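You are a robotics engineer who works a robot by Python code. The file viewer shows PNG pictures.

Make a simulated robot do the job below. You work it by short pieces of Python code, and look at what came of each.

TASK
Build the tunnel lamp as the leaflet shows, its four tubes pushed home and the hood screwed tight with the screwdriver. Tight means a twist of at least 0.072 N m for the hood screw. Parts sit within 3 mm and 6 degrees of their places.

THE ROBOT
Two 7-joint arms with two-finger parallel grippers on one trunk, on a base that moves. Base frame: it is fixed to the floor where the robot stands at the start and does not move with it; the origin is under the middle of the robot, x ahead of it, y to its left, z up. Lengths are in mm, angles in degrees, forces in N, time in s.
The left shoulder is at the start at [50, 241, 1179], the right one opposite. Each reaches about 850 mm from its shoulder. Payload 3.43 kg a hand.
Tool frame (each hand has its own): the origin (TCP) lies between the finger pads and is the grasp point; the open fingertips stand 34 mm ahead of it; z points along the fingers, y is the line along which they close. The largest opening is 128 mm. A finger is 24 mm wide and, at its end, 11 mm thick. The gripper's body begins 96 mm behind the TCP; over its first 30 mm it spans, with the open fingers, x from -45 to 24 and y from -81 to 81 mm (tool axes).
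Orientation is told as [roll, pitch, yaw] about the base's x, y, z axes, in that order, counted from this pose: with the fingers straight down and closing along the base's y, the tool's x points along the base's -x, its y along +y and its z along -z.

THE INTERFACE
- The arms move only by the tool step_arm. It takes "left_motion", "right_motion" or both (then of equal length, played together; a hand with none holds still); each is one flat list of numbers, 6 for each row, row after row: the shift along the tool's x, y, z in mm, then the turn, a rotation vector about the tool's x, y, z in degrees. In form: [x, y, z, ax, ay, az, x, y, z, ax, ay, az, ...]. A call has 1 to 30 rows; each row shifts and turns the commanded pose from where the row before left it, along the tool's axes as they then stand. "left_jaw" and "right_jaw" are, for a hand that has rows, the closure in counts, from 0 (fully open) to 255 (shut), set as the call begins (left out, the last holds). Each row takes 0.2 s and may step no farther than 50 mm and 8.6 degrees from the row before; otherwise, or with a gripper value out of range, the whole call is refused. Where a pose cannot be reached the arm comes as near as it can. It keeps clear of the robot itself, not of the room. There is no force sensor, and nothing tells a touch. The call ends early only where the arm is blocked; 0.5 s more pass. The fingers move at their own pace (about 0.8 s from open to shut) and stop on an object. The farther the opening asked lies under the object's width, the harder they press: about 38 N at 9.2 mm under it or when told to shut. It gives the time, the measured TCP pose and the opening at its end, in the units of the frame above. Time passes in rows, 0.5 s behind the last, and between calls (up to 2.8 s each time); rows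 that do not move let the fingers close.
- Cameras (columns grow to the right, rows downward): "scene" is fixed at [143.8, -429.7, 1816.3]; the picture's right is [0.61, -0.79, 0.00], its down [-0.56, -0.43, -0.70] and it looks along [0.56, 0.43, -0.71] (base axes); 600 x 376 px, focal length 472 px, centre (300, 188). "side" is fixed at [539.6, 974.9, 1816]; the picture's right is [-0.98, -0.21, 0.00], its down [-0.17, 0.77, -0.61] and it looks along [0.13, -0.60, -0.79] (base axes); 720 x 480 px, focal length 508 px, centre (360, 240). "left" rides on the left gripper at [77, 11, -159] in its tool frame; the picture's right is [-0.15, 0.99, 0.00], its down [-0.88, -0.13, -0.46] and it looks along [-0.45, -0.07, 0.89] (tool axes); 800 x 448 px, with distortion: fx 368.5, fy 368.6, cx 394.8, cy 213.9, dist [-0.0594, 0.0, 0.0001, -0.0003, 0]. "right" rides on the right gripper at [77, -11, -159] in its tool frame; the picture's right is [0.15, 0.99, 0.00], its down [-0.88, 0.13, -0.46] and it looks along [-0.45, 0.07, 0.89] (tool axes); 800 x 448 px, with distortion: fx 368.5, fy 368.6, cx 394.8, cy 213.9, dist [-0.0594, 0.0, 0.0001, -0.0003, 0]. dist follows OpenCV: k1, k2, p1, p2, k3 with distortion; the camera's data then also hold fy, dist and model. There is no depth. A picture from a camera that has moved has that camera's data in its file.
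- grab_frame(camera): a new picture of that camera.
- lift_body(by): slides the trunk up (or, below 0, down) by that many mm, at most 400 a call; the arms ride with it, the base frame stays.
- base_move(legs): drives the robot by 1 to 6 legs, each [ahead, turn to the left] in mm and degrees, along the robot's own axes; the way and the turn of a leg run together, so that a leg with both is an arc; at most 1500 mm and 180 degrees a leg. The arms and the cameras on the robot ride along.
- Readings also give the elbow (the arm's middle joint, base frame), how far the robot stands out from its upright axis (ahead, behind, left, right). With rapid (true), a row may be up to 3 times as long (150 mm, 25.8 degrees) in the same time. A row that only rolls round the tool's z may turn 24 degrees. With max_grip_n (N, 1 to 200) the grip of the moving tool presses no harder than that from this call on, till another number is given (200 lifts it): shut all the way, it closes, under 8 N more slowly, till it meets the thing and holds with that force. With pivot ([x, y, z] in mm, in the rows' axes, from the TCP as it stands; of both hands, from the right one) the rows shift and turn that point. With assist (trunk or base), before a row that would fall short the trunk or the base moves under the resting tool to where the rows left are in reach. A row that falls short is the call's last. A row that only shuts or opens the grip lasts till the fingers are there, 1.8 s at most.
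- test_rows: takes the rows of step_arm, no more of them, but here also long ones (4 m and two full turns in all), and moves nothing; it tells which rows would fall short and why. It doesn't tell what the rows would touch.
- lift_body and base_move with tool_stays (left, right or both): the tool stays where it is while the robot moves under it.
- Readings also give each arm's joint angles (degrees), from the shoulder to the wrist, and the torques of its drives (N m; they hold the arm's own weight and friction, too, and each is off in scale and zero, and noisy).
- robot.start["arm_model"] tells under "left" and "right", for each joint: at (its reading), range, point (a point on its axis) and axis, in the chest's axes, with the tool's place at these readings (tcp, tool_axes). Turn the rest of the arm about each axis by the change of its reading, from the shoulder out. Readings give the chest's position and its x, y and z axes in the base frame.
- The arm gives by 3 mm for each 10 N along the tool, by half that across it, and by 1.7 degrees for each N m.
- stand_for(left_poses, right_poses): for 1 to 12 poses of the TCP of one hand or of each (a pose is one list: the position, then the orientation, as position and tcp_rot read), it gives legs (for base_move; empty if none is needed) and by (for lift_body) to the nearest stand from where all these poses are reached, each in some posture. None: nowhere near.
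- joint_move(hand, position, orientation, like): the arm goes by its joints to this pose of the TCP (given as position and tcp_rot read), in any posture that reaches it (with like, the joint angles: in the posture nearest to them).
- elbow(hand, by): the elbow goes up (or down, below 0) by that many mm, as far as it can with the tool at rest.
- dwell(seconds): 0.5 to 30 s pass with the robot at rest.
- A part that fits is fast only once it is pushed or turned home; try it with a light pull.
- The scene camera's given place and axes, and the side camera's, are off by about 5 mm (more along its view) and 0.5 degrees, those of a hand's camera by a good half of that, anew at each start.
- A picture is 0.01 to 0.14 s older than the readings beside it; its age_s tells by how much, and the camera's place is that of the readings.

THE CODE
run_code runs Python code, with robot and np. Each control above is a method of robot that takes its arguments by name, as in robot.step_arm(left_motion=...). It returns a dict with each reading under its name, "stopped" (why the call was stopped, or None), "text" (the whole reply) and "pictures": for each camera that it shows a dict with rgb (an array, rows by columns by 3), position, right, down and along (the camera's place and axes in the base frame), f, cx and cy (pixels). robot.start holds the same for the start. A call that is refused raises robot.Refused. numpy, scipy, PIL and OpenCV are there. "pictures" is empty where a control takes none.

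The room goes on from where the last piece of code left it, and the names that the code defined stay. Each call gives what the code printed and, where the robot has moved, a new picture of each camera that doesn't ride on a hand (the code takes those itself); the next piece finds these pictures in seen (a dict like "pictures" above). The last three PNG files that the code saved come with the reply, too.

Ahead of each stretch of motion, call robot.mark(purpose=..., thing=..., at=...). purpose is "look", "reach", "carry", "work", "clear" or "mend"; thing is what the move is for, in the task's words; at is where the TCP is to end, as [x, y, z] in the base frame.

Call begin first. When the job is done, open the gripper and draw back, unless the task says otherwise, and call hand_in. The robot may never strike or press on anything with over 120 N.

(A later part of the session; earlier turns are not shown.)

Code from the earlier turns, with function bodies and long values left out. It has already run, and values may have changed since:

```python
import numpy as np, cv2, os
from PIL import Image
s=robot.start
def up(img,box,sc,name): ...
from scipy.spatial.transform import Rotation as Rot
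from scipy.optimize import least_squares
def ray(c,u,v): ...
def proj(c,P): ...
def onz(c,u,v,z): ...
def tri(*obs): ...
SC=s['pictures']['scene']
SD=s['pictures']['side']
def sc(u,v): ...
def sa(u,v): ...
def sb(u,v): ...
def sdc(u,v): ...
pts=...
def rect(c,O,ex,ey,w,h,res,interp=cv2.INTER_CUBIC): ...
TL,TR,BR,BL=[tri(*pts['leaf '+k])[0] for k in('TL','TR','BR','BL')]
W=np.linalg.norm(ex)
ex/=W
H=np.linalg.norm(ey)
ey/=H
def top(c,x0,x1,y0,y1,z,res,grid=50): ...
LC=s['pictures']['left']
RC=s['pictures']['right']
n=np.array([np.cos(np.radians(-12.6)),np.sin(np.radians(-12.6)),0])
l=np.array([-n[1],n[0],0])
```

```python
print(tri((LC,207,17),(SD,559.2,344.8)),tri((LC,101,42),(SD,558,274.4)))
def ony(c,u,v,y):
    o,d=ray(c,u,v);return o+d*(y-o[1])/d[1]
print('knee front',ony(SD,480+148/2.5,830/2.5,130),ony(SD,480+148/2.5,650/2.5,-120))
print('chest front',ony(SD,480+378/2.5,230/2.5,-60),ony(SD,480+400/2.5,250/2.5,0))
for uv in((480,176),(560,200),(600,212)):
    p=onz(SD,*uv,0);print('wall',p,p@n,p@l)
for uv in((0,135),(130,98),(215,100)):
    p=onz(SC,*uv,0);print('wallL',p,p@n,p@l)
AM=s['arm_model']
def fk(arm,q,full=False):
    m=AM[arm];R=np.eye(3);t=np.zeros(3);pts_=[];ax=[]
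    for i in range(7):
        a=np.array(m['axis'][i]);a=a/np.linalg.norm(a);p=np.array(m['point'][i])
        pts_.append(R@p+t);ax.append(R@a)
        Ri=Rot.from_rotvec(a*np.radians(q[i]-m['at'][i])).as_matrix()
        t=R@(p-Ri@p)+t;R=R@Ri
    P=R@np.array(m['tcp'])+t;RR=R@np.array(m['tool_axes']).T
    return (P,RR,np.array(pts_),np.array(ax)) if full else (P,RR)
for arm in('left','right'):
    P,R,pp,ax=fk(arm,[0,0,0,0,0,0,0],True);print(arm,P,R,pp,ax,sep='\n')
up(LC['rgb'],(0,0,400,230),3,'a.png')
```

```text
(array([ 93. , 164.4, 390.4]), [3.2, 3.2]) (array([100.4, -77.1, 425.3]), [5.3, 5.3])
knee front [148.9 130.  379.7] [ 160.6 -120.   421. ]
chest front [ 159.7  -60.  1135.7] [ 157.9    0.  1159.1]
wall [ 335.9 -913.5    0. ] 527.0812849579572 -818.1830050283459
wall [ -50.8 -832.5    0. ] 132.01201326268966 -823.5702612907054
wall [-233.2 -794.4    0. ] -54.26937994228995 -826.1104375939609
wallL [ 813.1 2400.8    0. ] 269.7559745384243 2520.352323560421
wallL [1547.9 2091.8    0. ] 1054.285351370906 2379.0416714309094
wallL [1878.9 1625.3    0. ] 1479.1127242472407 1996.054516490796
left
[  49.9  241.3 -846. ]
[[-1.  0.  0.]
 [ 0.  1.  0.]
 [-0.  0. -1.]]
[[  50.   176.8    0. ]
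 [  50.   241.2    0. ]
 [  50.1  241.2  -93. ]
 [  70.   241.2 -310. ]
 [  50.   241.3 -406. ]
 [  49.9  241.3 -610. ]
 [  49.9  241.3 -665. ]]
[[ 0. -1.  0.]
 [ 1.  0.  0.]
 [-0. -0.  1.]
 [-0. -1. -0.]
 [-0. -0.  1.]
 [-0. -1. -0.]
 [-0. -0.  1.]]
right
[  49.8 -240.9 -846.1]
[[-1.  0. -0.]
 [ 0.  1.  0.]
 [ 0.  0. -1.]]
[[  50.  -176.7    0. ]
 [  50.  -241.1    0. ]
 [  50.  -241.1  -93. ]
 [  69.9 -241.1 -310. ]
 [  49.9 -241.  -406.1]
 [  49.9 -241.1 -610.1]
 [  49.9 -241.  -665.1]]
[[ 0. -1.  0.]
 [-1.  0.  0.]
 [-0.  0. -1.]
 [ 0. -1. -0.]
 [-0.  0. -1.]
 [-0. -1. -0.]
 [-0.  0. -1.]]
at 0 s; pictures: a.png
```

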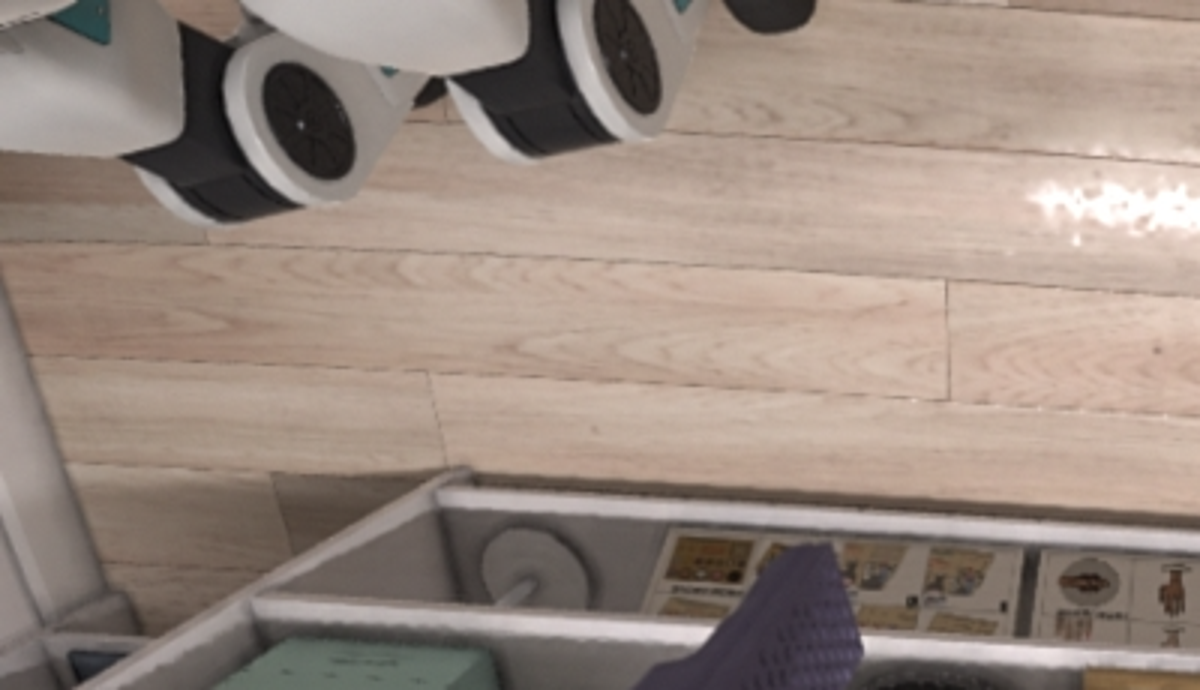

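```python
lib=r'''
R0=np.diag([-1.,1,-1])
def rpy2R(rpy): return Rot.from_euler('xyz',rpy,degrees=True).as_matrix()@R0
def R2rpy(R): return Rot.from_matrix(R@R0).as_euler('xyz',degrees=True)
def Rz(a): return Rot.from_euler('z',a,degrees=True).as_matrix()
def Rv(v): return Rot.from_rotvec(np.radians(np.array(v,float))).as_matrix()
def rv(R): return np.degrees(Rot.from_matrix(R).as_rotvec())
def ori(yaw,tilt=0,roll=0,spin=0):
    # fingers down; tilt>0 leans the fingertips ahead along yaw; spin about the tool's z
    return rpy2R([roll,-tilt,yaw])@Rz(spin)
def V(*a): return np.array(a,float)
def upd(r):
    global LAST
    LAST=r
    for a in('left','right'):
        if a+'_position' in r: MEAS[a]=(np.array(r[a+'_position'],float),rpy2R(r[a+'_tcp_rot']))
    LOG.append({k:v for k,v in r.items() if k not in('pictures','text','arm_model')})
    return r
def sync(arms=('left','right')):
    for a in arms: CMD[a]=(MEAS[a][0].copy(),MEAS[a][1].copy())
def rep(arms=('left','right')):
    r=LAST
    if r.get('stopped'): print('STOPPED:',r['stopped'])
    for a in arms:
        p,R=MEAS[a];pc,Rc=CMD[a]
        print(a,p,R2rpy(R),'w',r[a+'_grip_width'],'err',p-pc,rv(R@Rc.T),'q',np.round(r[a+'_joint angles']).astype(int))
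def path(start,wps,v=40,w=7,ease=True,round_=25):
    # poses along the waypoints; corners are rounded; returns a function of s and its length in rows
    P=[start[0]]+[np.array(x[0],float) for x in wps];Rs=[start[1]]
    for x in wps: Rs.append(Rs[-1] if x[1] is None else x[1])
    vs=[x[2] if len(x)>2 else v for x in wps]
    L=[max(np.linalg.norm(P[i+1]-P[i])/vs[i],np.linalg.norm(rv(Rs[i].T@Rs[i+1]))/w,1e-3) for i in range(len(wps))]
    S=np.r_[0,np.cumsum(L)]
    def f(s):
        s=min(max(s,0),S[-1]);i=min(np.searchsorted(S,s,'right')-1,len(L)-1);t=(s-S[i])/L[i]
        return P[i]+(P[i+1]-P[i])*t,Rs[i]@Rv(rv(Rs[i].T@Rs[i+1])*t)
    return f,S[-1]
def sample(f,L,N=None,sm=2.0):
    # box filter over sm rows rounds the corners and eases both ends
    if N is None: N=max(1,int(np.ceil(L+sm)))
    sm=min(sm,N*.5);out=[]
    for k in range(1,N+1):
        ts=k-sm*(np.arange(9)+.5)/9
        ps=[f(t/(N-sm)*L) for t in ts]
        out.append((np.mean([p for p,_ in ps],0),Rot.from_matrix([R for _,R in ps]).mean().as_matrix()))
    out[-1]=f(L)
    return out
def torows(start,poses):
    rows=[];p,R=start
    for q,Q in poses:
        rows.append(np.r_[R.T@(q-p),rv(R.T@Q)]);p,R=q,Q
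    return rows
def plan(left=None,right=None,v=40,w=7,sm=2.0):
    fs={a:path(CMD[a],x,v,w) for a,x in(('left',left),('right',right)) if x}
    N=max(max(1,int(np.ceil(L+sm))) for f,L in fs.values())
    return {a:sample(f,L,N,sm) for a,(f,L) in fs.items()}
def flat(rows): return [round(float(x),3) for r in rows for x in r]
def test(left=None,right=None,start=None,show=True):
    kw={}
    for a,x in(('left',left),('right',right)):
        if x:
            ps=[];R=CMD[a][1]
            for y in x:
                R=R if y[1] is None else y[1];ps.append((np.array(y[0],float),R))
            kw[a+'_motion']=flat(torows(CMD[a],ps))
    r=robot.test_rows(**kw)
    if show: print(r['text'])
    return r
def play(pl,lj=None,rj=None,hold=0,**kw):
    pl={a:list(x)+[x[-1]]*hold for a,x in pl.items()}
    N=len(next(iter(pl.values())));nc=int(np.ceil(N/30));cuts=np.linspace(0,N,nc+1).round().astype(int)
    for i in range(nc):
        k=dict(kw)
        for a,ps in pl.items():
            k[a+'_motion']=flat(torows(CMD[a],ps[cuts[i]:cuts[i+1]]))
            j=lj if a=='left' else rj
            if j is not None: k[a+'_jaw']=int(j)
        r=upd(robot.step_arm(**k))
        if r['stopped']:
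            print(r['text']);sync(pl.keys());raise RuntimeError('stopped: '+str(r['stopped']))
        for a,ps in pl.items(): CMD[a]=ps[cuts[i+1]-1]
    return r
def go(left=None,right=None,lj=None,rj=None,v=40,w=7,sm=2.0,hold=0,quiet=False,**kw):
    pl=plan(left,right,v,w,sm);r=play(pl,lj,rj,hold,**kw)
    if not quiet: rep(pl.keys())
    return r
def jaw(width): return int(np.clip(round(255*(1-width/128.)),0,255))
def grip(a,width,n=None,rows=1):
    kw={a+'_motion':[0.]*6*rows,a+'_jaw':jaw(width)}
    if n is not None: kw['max_grip_n']=n
    r=upd(robot.step_arm(**kw));rep([a]);return r
def snap(cam,name=None,n=1):
    r=robot.grab_frame(camera=cam);c=dict(r['pictures'][cam])
    if n>1:
        ims=[c['rgb'].astype(float)]+[robot.grab_frame(camera=cam)['pictures'][cam]['rgb'].astype(float) for _ in range(n-1)]
        c['rgb']=np.mean(ims,0).round().astype(np.uint8)
    if 'left_position' in r: upd(r)
    c['cam']=cam
    if cam in MEAS: c['tcp']=(MEAS[cam][0].copy(),MEAS[cam][1].copy());c['cmd']=CMD[cam];c['w']=LAST.get(cam+'_grip_width')
    c['id']=len(PICS);PICS.append(c)
    if name: Image.fromarray(c['rgb']).save(name)
    return c
def save(im,name): Image.fromarray(np.ascontiguousarray(im)).save(name)
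def mark(p,t,at): robot.mark(purpose=p,thing=t,at=[round(float(x),1) for x in at])
def B(n_,l_,z): return n*n_+l*l_+V(0,0,z)
def toB(p): return V(p@n,p@l,p[2])
'''
open('lib.py','w').write(lib);exec(lib)
MEAS={};CMD={};LOG=[];PICS=[]
upd(s);sync();rep()
def arcs(legs,st=(0,0,0)):
    x,y,h=st;out=[]
    for d,t in legs:
        for i in range(40):
            h+=t/80;x+=d/40*np.cos(np.radians(h));y+=d/40*np.sin(np.radians(h));h+=t/80;out.append((x,y,h))
    return np.array(out)
def clear(tr):
    return max((V(x,y,0)+Rz(h)@V(a,b,0))@n for x,y,h in tr for a,b in((160,165),(160,-165),(90,235),(90,-235)))
tg=B(325,250,0);print(tg)
for h in(50,55,60,65,70):
    f=lambda z:arcs([[z[0],h],[z[1],-h-15]])[-1,:2]-tg[:2]
    z=least_squares(f,[200,200]).x;print(h,z,clear(arcs([[z[0],h],[z[1],-h-15]])))
```

```text
left [ 259.6  560.2 1140. ] [ 0.  -0.1  0. ] w 128.1 err [0. 0. 0.] [0. 0. 0.] q [109   4  69  98  67 106  70]
right [ 304.6  -18.1 1167.5] [0.  0.  0.1] w 128.1 err [0. 0. 0.] [0. 0. 0.] q [110  14 -67 104 -62 110 -80]
[371.7 173.1   0. ]
50 [421.6   1.8] 573.5647966006462
55 [282.8 147.8] 491.76913568113554
60 [141.7 296.2] 491.7691356811356
65 [ -1.8 447.2] 491.76913568114867
70 [-147.8  600.8] 491.76913568113173
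at 0 s; pictures: none, as the robot has not moved
```

```python
h=58;f=lambda z:arcs([[z[0],h],[z[1],-h-15]])[-1,:2]-tg[:2]
z=least_squares(f,[200,200]).x;print(z)
pl_=tg+Rz(-15)@V(260,560,1140)
mark('reach','lamp parts on the bench',pl_)
r=upd(robot.base_move(legs=[[float(z[0]),h],[float(z[1]),-h-15]]));print(r['text']);sync()
cl=snap('left','a.png');cr=snap('right','b.png')
```

```text
[198.4 236.5]
clock: 9.5
left_position: [488.4, 763.5, 1140.1]
left_tcp_rot: [0.0, -0.3, 6.9]
left_grip_width: 128.1
left_joint angles: [109.4, 4.4, 68.7, 98.5, 67.2, 105.5, 70.3]
left_joint torques: [9.63, -1.97, -5.41, -2.4, 0.02, -0.05, 0.0]
left_elbow: [602.8, 496.5, 1289.3]
right_position: [606.2, 193.6, 1166.4]
right_tcp_rot: [0.0, 0.0, 7.0]
right_grip_width: 128.1
right_joint angles: [110.2, 13.6, -67.2, 104.3, -62.6, 110.0, -80.3]
right_joint torques: [11.48, 1.46, 4.44, -1.84, 0.08, 0.1, -0.08]
right_elbow: [670.8, -78.7, 1291.6]
trunk travel left (down, up): [-350.0, 51.0]
robot x, y, heading: [300.4, 172.5, 7.1]
stands out: [404.0, 280.0, 641.0, 356.0]
chest position: [299.5, 175.9, 1178.5]
chest axes: [[0.9927, 0.1207, 0.0], [-0.1207, 0.9927, 0.0], [0.0, 0.0, 1.0]]
stopped in leg 2: the robot was blocked (the scanner: something stands in the base's way); the commanded pose is now the measured one
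at 10 s; pictures: scene, side, a.png, b.png
```

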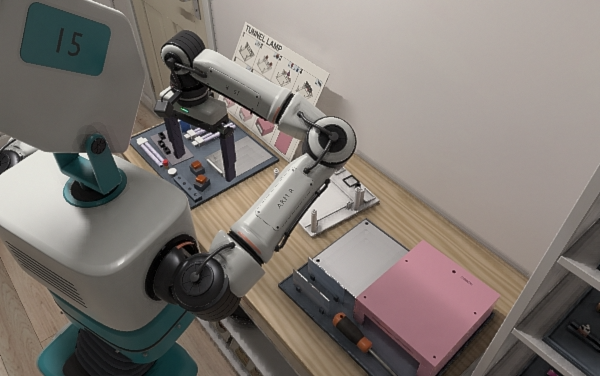

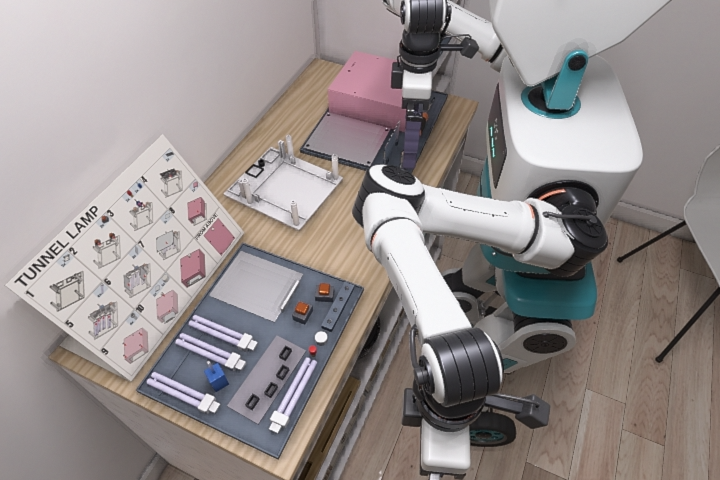

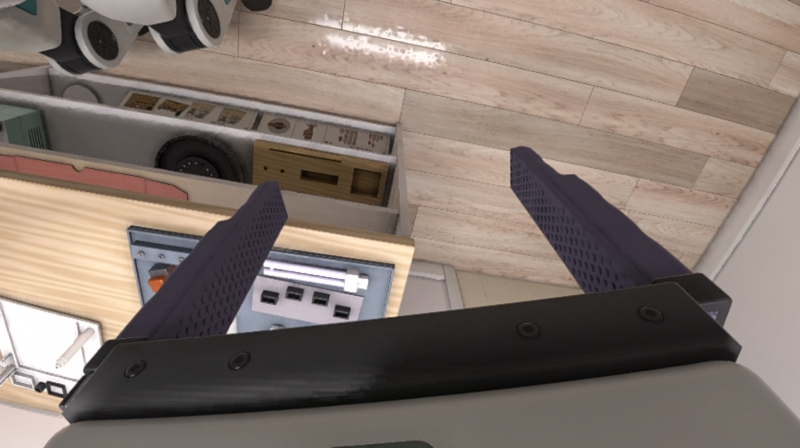

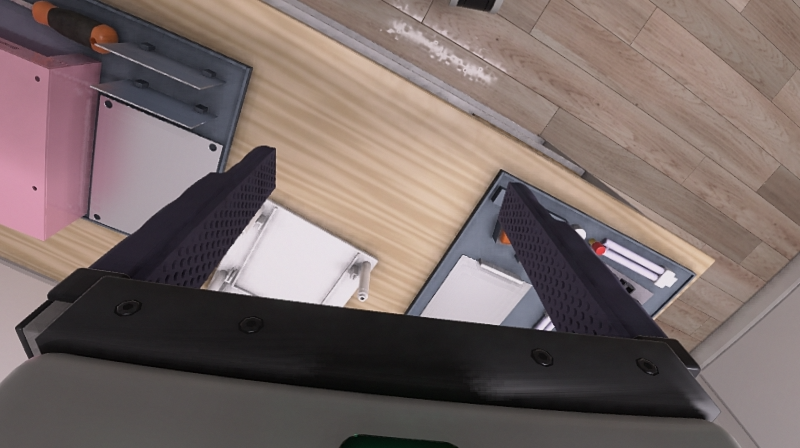

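```python
def standq(**kw):
    r=robot.stand_for(**kw)
    if r.get('legs') is None: return r['text']
    x,y,h=LAST['robot x, y, heading']
    e=arcs(r['legs'],(x,y,h))[-1] if r['legs'] else (x,y,h)
    return toB(V(e[0],e[1],0))[:2],round(e[2]+12.6,1),r['by']
for nn in(850,880,910,940,970,1000,1050,1150):
    print(nn,standq(left_poses=[list(B(nn,450,880))+[0,0,-12.6]],right_poses=[list(B(nn,0,880))+[0,0,-12.6]]))
for uv in((618,260),(658,360)): print(toB(onz(SD,*uv,0)))
```

```text
850 legs: None
by: None
880 legs: None
by: None
910 legs: None
by: None
940 legs: None
by: None
970 legs: None
by: None
1000 legs: None
by: None
1050 legs: None
by: None
1150 legs: None
by: None
[-169.7 -574.4    0. ]
[-373.1 -153.5    0. ]
at 10 s; pictures: scene, side
```

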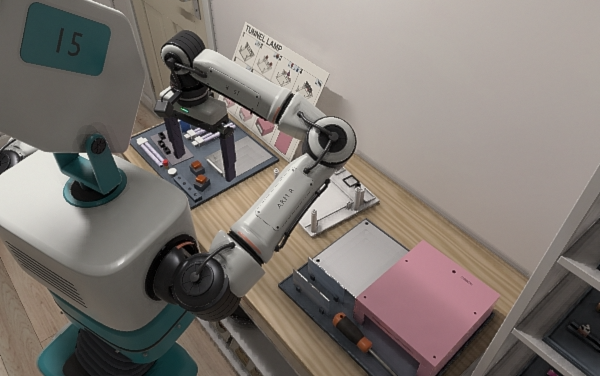

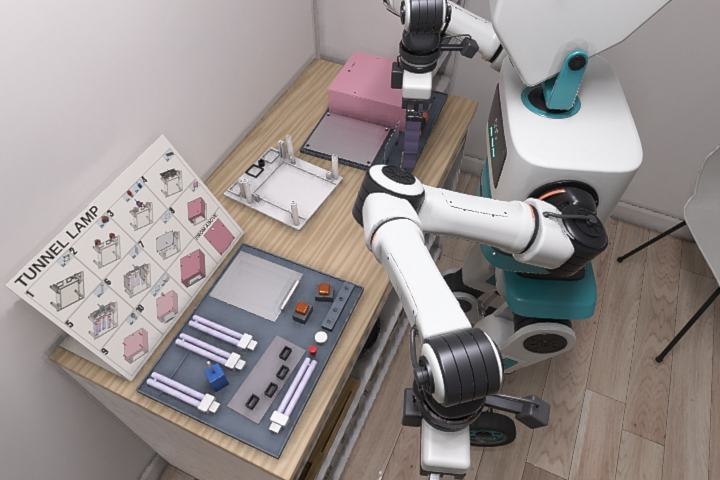

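```python
r=upd(robot.base_move(legs=[[0,-19.7],[40,0]]));print(r['text']);sync()
print(toB(V(*r['chest position'])))
cl=snap('left','a.png');cr=snap('right','b.png')
```

```text
clock: 12.7
left_position: [673.9, 665.5, 1139.1]
left_tcp_rot: [0.0, -0.2, -12.6]
left_grip_width: 128.1
left_joint angles: [109.4, 4.4, 68.6, 98.5, 67.2, 105.5, 70.3]
left_joint torques: [9.81, -2.06, -5.34, -2.63, 0.0, -0.03, 0.0]
left_elbow: [693.6, 377.6, 1286.1]
right_position: [595.4, 91.8, 1166.1]
right_tcp_rot: [-0.1, 0.0, -12.6]
right_grip_width: 128.1
right_joint angles: [110.2, 13.6, -67.2, 104.3, -62.6, 110.0, -80.2]
right_joint torques: [11.5, 1.4, 4.35, -1.81, 0.08, 0.11, -0.06]
right_elbow: [559.0, -184.9, 1292.3]
trunk travel left (down, up): [-350.0, 51.0]
robot x, y, heading: [299.3, 177.0, -12.4]
stands out: [404.0, 280.0, 641.0, 356.0]
chest position: [299.5, 175.9, 1178.6]
chest axes: [[0.9759, -0.2183, 0.0], [0.2183, 0.9759, 0.0], [0.0, 0.0, 1.0]]
stopped in leg 2: the robot was blocked (the scanner: something stands in the base's way); the commanded pose is now the measured one
[ 253.9  237.  1178.6]
at 13 s; pictures: scene, side, a.png, b.png
```

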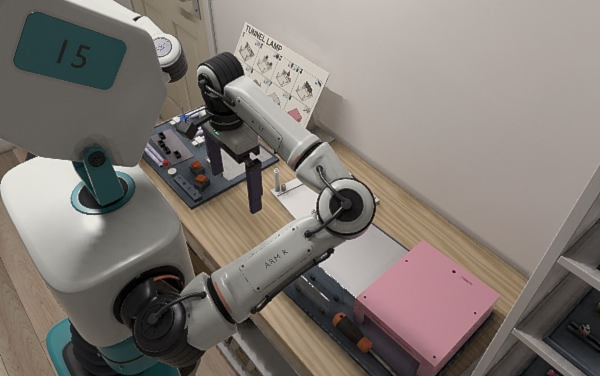

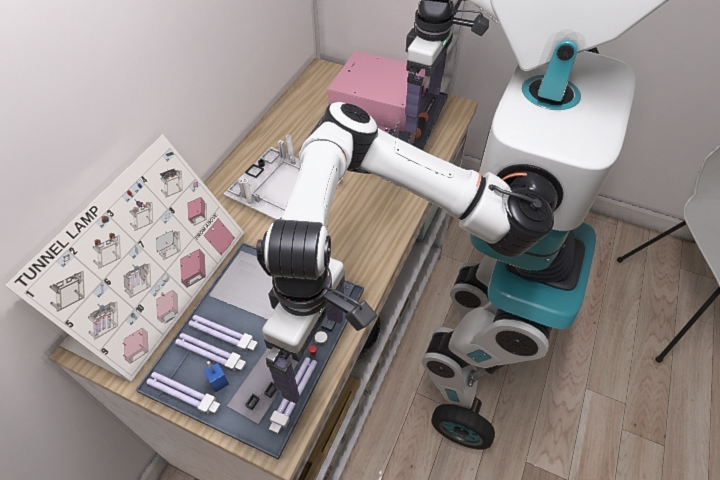

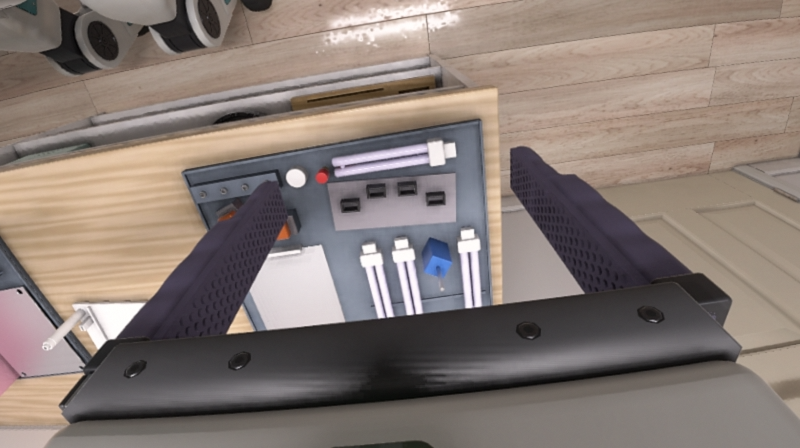

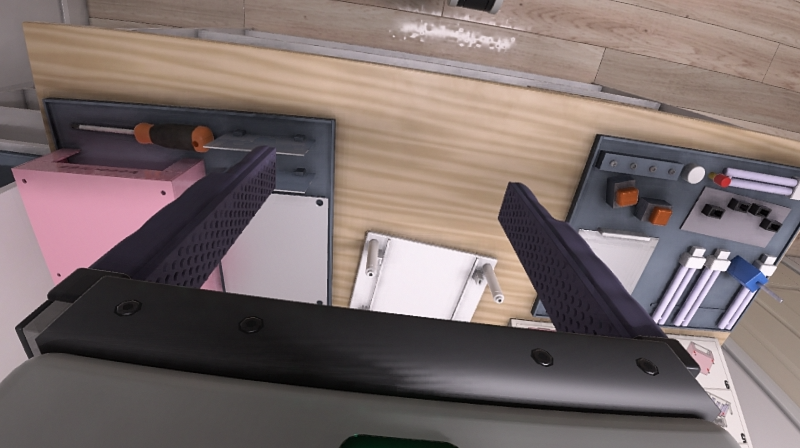

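```python
YB=-12.6
CAMP={'left':V(77,11,-159),'right':V(77,-11,-159)}
LN=np.cross(ey,ex);LN/=np.linalg.norm(LN)
def leafpt(u,v): return TL+ex*u+ey*v
def leafpose(u,v,d,tilt):
    R=ori(YB,tilt);return (leafpt(u,v)+LN*d-R@CAMP['left'],R)
p1=leafpose(225,75,250,52);print(toB(p1[0]),((p1[0]+p1[1]@V(0,0,34))-TL)@LN)
pr=(B(790,285,985),ori(YB-5,15))
test(left=[p1],right=[pr])
mark('look','leaflet and lamp base',p1[0])
go(left=[p1],right=[pr],rj=jaw(128))
cl1=snap('left',n=3);cr1=snap('right','b.png',n=3)
save(rect(cl1,TL,ex,ey,W,H*.72,3.6),'a.png')
```

```text
[ 980.1  662.7 1109.1] 48.604486476482435
every row is in reach
left [1101.8  433.7 1108.2] [  0.  -51.7 -12.5] w 128.1 err [ 0.7  0.8 -0.9] [0.1 0.3 0.1] q [103 -12  97  67 122  63 115]
right [832.6 104.3 984.3] [  0.1 -14.8 -17.9] w 128.1 err [-0.5 -1.5 -0.7] [ 0.2  0.2 -0.3] q [ 100    0  -98   72  -93   82 -102]
at 16 s; pictures: scene, side, b.png, a.png
```

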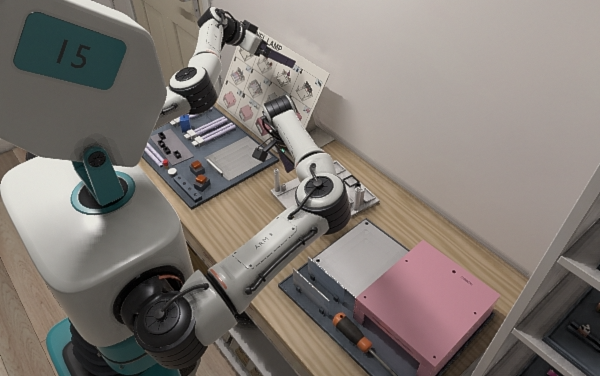

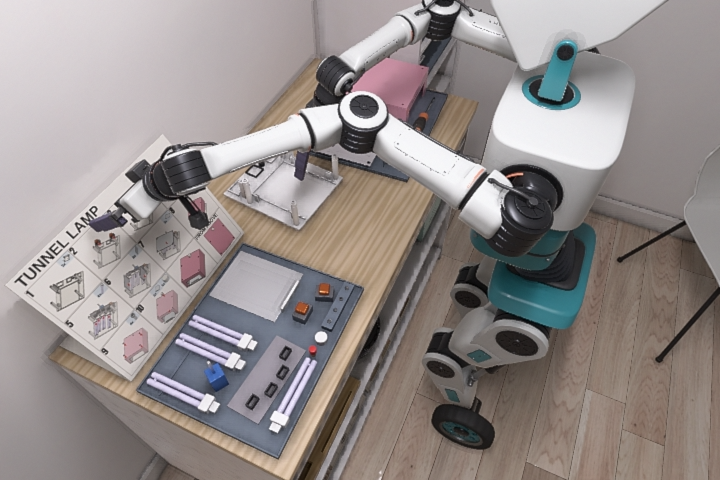

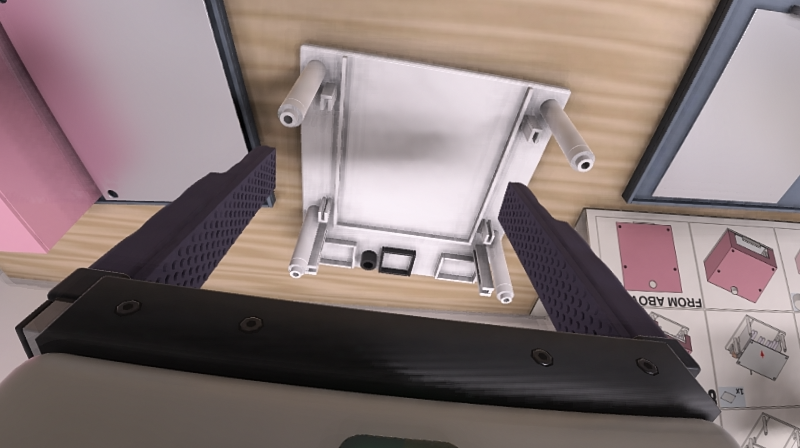

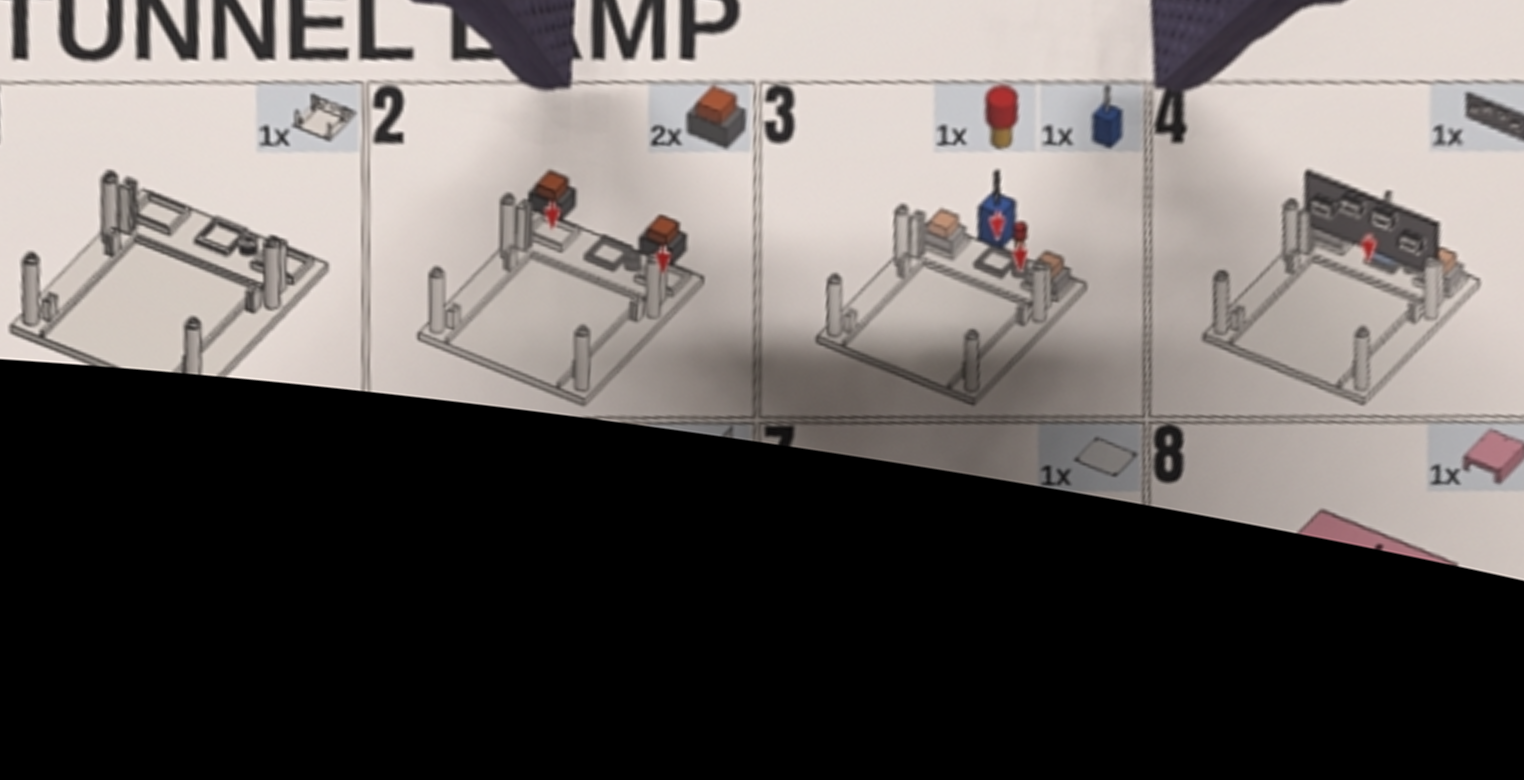

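```python
p2=leafpose(225,168,250,51);print(toB(p2[0]),((p2[0]+p2[1]@V(0,0,34))-TL)@LN)
mark('look','leaflet',p2[0])
go(left=[p2])
cl2=snap('left',n=3)
save(rect(cl2,TL+ey*100,ex,ey,W+10,125,3.6),'a.png')
R=ori(YB,24);p3=(B(725,680,1075)-R@CAMP['left'],R);print(toB(p3[0]))
mark('look','leaflet and parts tray',p3[0])
go(left=[p3])
cl3=snap('left','c.png',n=3)
save(rect(cl3,TL+ey*190,ex,ey,W+10,115,3.6),'b.png')
```

```text
[ 932.2  662.5 1026. ] 47.74016830735696
left [1055.9  443.7 1026.1] [  0.2 -51.  -12.8] w 128.1 err [1.7 0.5 0.1] [ 0.1 -0.  -0. ] q [ 98 -18 102  84 132  65 100]
[860.  669.  961.1]
left [985.5 466.4 961.4] [  0.3 -24.  -12.8] w 128.1 err [0.3 1.1 0.3] [ 0.3 -0.1 -0.1] q [ 95 -16  98  79 106  74 113]
at 19 s; pictures: scene, side, a.png, c.png, b.png
```

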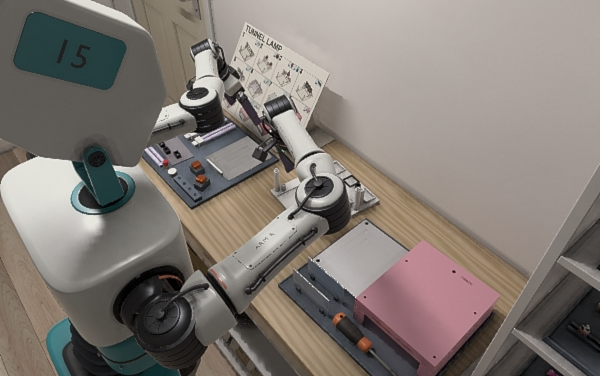

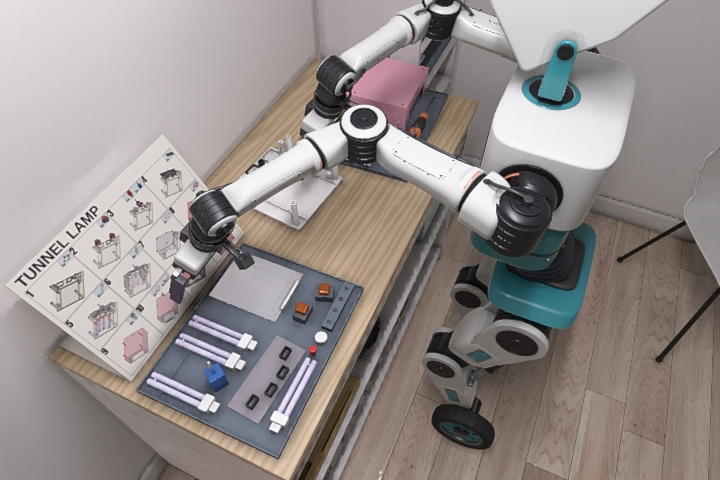

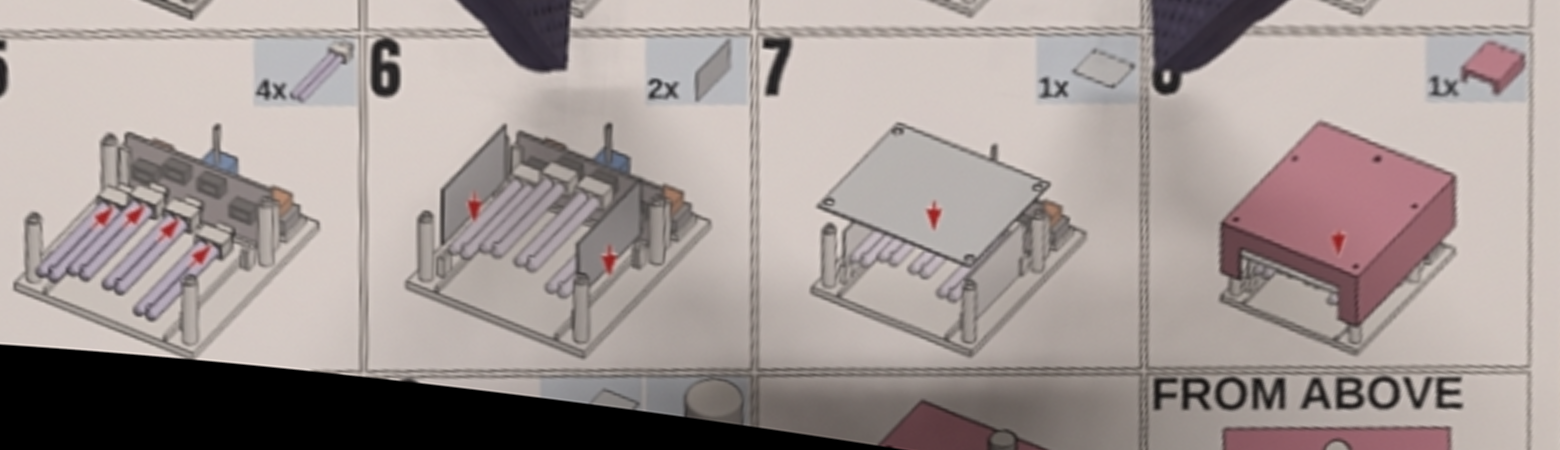

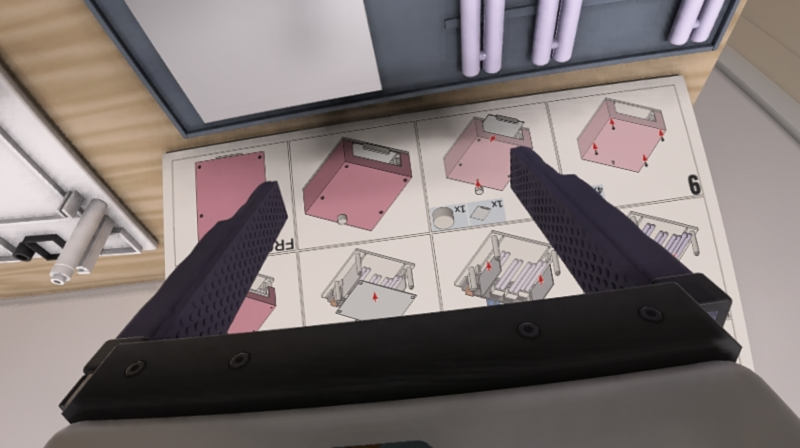

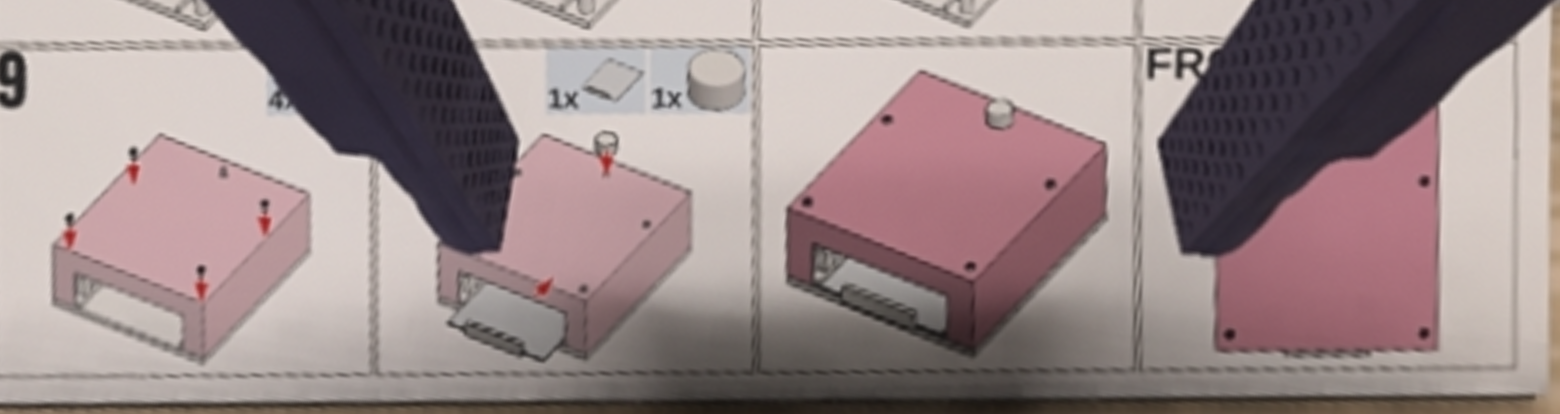

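```python
pA=(B(745,715,965),ori(YB+8,0))
mark('reach','choke',B(660,600,935))
go(left=[pA])
cl4=snap('left','a.png',n=3)
pB=(B(640,610,940),ori(YB+8,0))
go(left=[pB])
cl5=snap('left','b.png',n=3)
```

```text
left [884.3 534.3 966.9] [ 0.2  0.  -4.4] w 128.1 err [ 1.3 -1.   1.9] [ 0.2 -0.   0.2] q [ 94 -10  92  77  85  90 120]
left [758.2 455.4 940.9] [ 0.2 -0.1 -4.5] w 128.1 err [ 0.5 -0.3  0.9] [ 0.2 -0.1  0.1] q [133 -16 140 115  57  47 121]
at 23 s; pictures: scene, side, a.png, b.png
```

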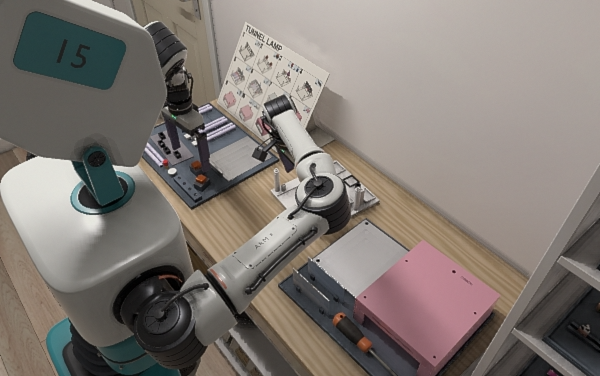

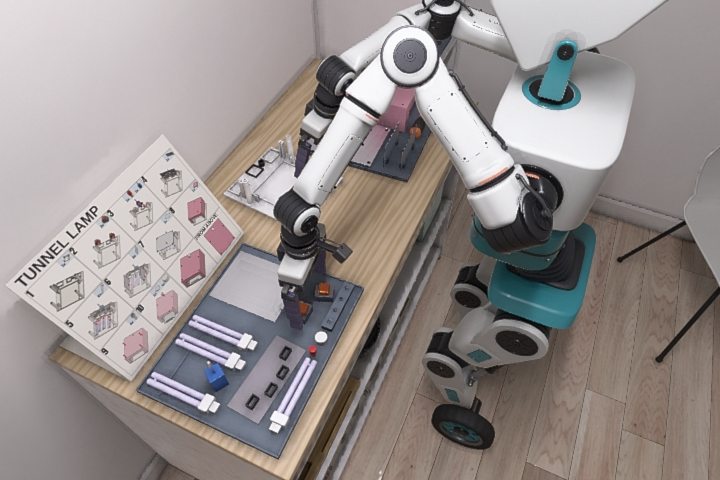

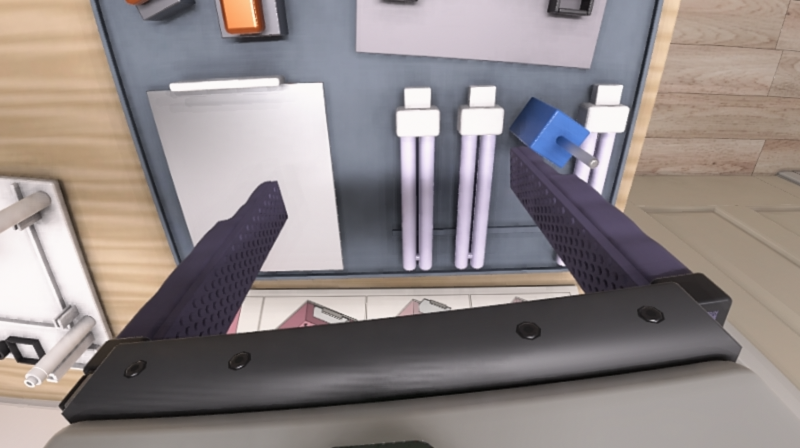

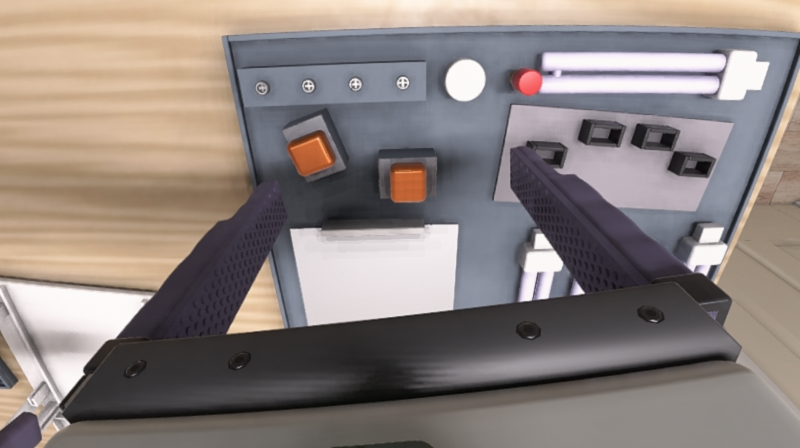

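```python
np.set_printoptions(precision=2,suppress=True,linewidth=170)
def camR(c): return np.array([c['right'],c['down'],c['along']]).T
ref={}
for c in PICS:
    p,R=c['tcp'];M=R.T@camR(c);ref.setdefault(c['cam'],M)
    pc,Rc=c['cmd']
    print(c['id'],c['cam'],R.T@(c['position']-p),rv(M@ref[c['cam']].T),'| vs cmd',Rc.T@(c['position']-pc),rv(Rc.T@camR(c)@ref[c['cam']].T))
print(robot.grab_frame(camera='left')['text'])
def zoom(c,box,sc_,name=None,pts=None,step=10,rot=False,gain=None):
    x0,y0,x1,y1=[int(v) for v in box];im=c['rgb'] if isinstance(c,dict) else c
    M=np.array([[sc_,0,-x0*sc_],[0,sc_,-y0*sc_]],float)
    if gain: im=np.clip((im.astype(float)-gain[0])*255/(gain[1]-gain[0]),0,255).astype(np.uint8)
    o=cv2.warpAffine(im,M,(int((x1-x0)*sc_),int((y1-y0)*sc_)),flags=cv2.INTER_CUBIC)
    if pts is not None:
        for q in pts:
            q=(np.atleast_2d(q)-[x0,y0])*sc_
            if len(q)==1: cv2.drawMarker(o,tuple(int(round(v)) for v in q[0]),(0,255,0),cv2.MARKER_CROSS,9,1)
            else: cv2.polylines(o,[np.round(q*16).astype(np.int32)],False,(0,255,0),1,cv2.LINE_AA,4)
    cv2.putText(o,f'{x0},{y0} x{sc_}',(3,12),0,.4,(255,255,0),1)
    if name: save(o,name)
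    return o
zoom(cl5,(220,20,520,250),4.5,'a.png');zoom(cl5,(490,20,800,290),4,'b.png');zoom(cr1,(265,30,610,315),4,'c.png');
```

```text
0 left [  74.97   10.48 -157.59] [ 0.  0. -0.] | vs cmd [  74.97   10.48 -157.59] [ 0.  0. -0.]
1 right [  78.76  -10.48 -158.4 ] [0. 0. 0.] | vs cmd [  78.76  -10.48 -158.4 ] [0. 0. 0.]
2 left [  76.11    9.71 -159.67] [ 0.   -0.05 -0.04] | vs cmd [  76.11    9.71 -159.67] [ 0.   -0.05 -0.04]
3 right [  79.46  -11.99 -158.68] [-0.15 -0.02 -0.04] | vs cmd [  79.46  -11.99 -158.68] [-0.15 -0.02 -0.04]
4 left [  76.8    11.26 -158.4 ] [ 0.36 -0.16  0.09] | vs cmd [  76.36   11.87 -157.82] [0.28 0.14 0.03]
5 right [  79.34  -11.18 -159.58] [-0.15 -0.12 -0.04] | vs cmd [  79.08  -12.44 -159.19] [-0.18  0.08  0.25]
6 left [  77.24   11.03 -160.97] [ 0.21 -0.21 -0.11] | vs cmd [  76.19   11.97 -159.87] [ 0.16 -0.21  0.02]
7 left [  76.41   11.34 -158.42] [ 0.14 -0.32 -0.03] | vs cmd [  76.23   12.13 -158.77] [-0.07 -0.32  0.15]
8 left [  76.44   11.22 -158.76] [ 0.13 -0.23  0.15] | vs cmd [  75.14    9.54 -160.7 ] [-0.07 -0.23 -0.05]
9 left [  76.35   11.88 -158.79] [ 0.06 -0.16  0.03] | vs cmd [  76.08   10.94 -159.6 ] [-0.14 -0.26 -0.07]
taken
at 23 s; pictures: a.png, b.png, c.png
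```

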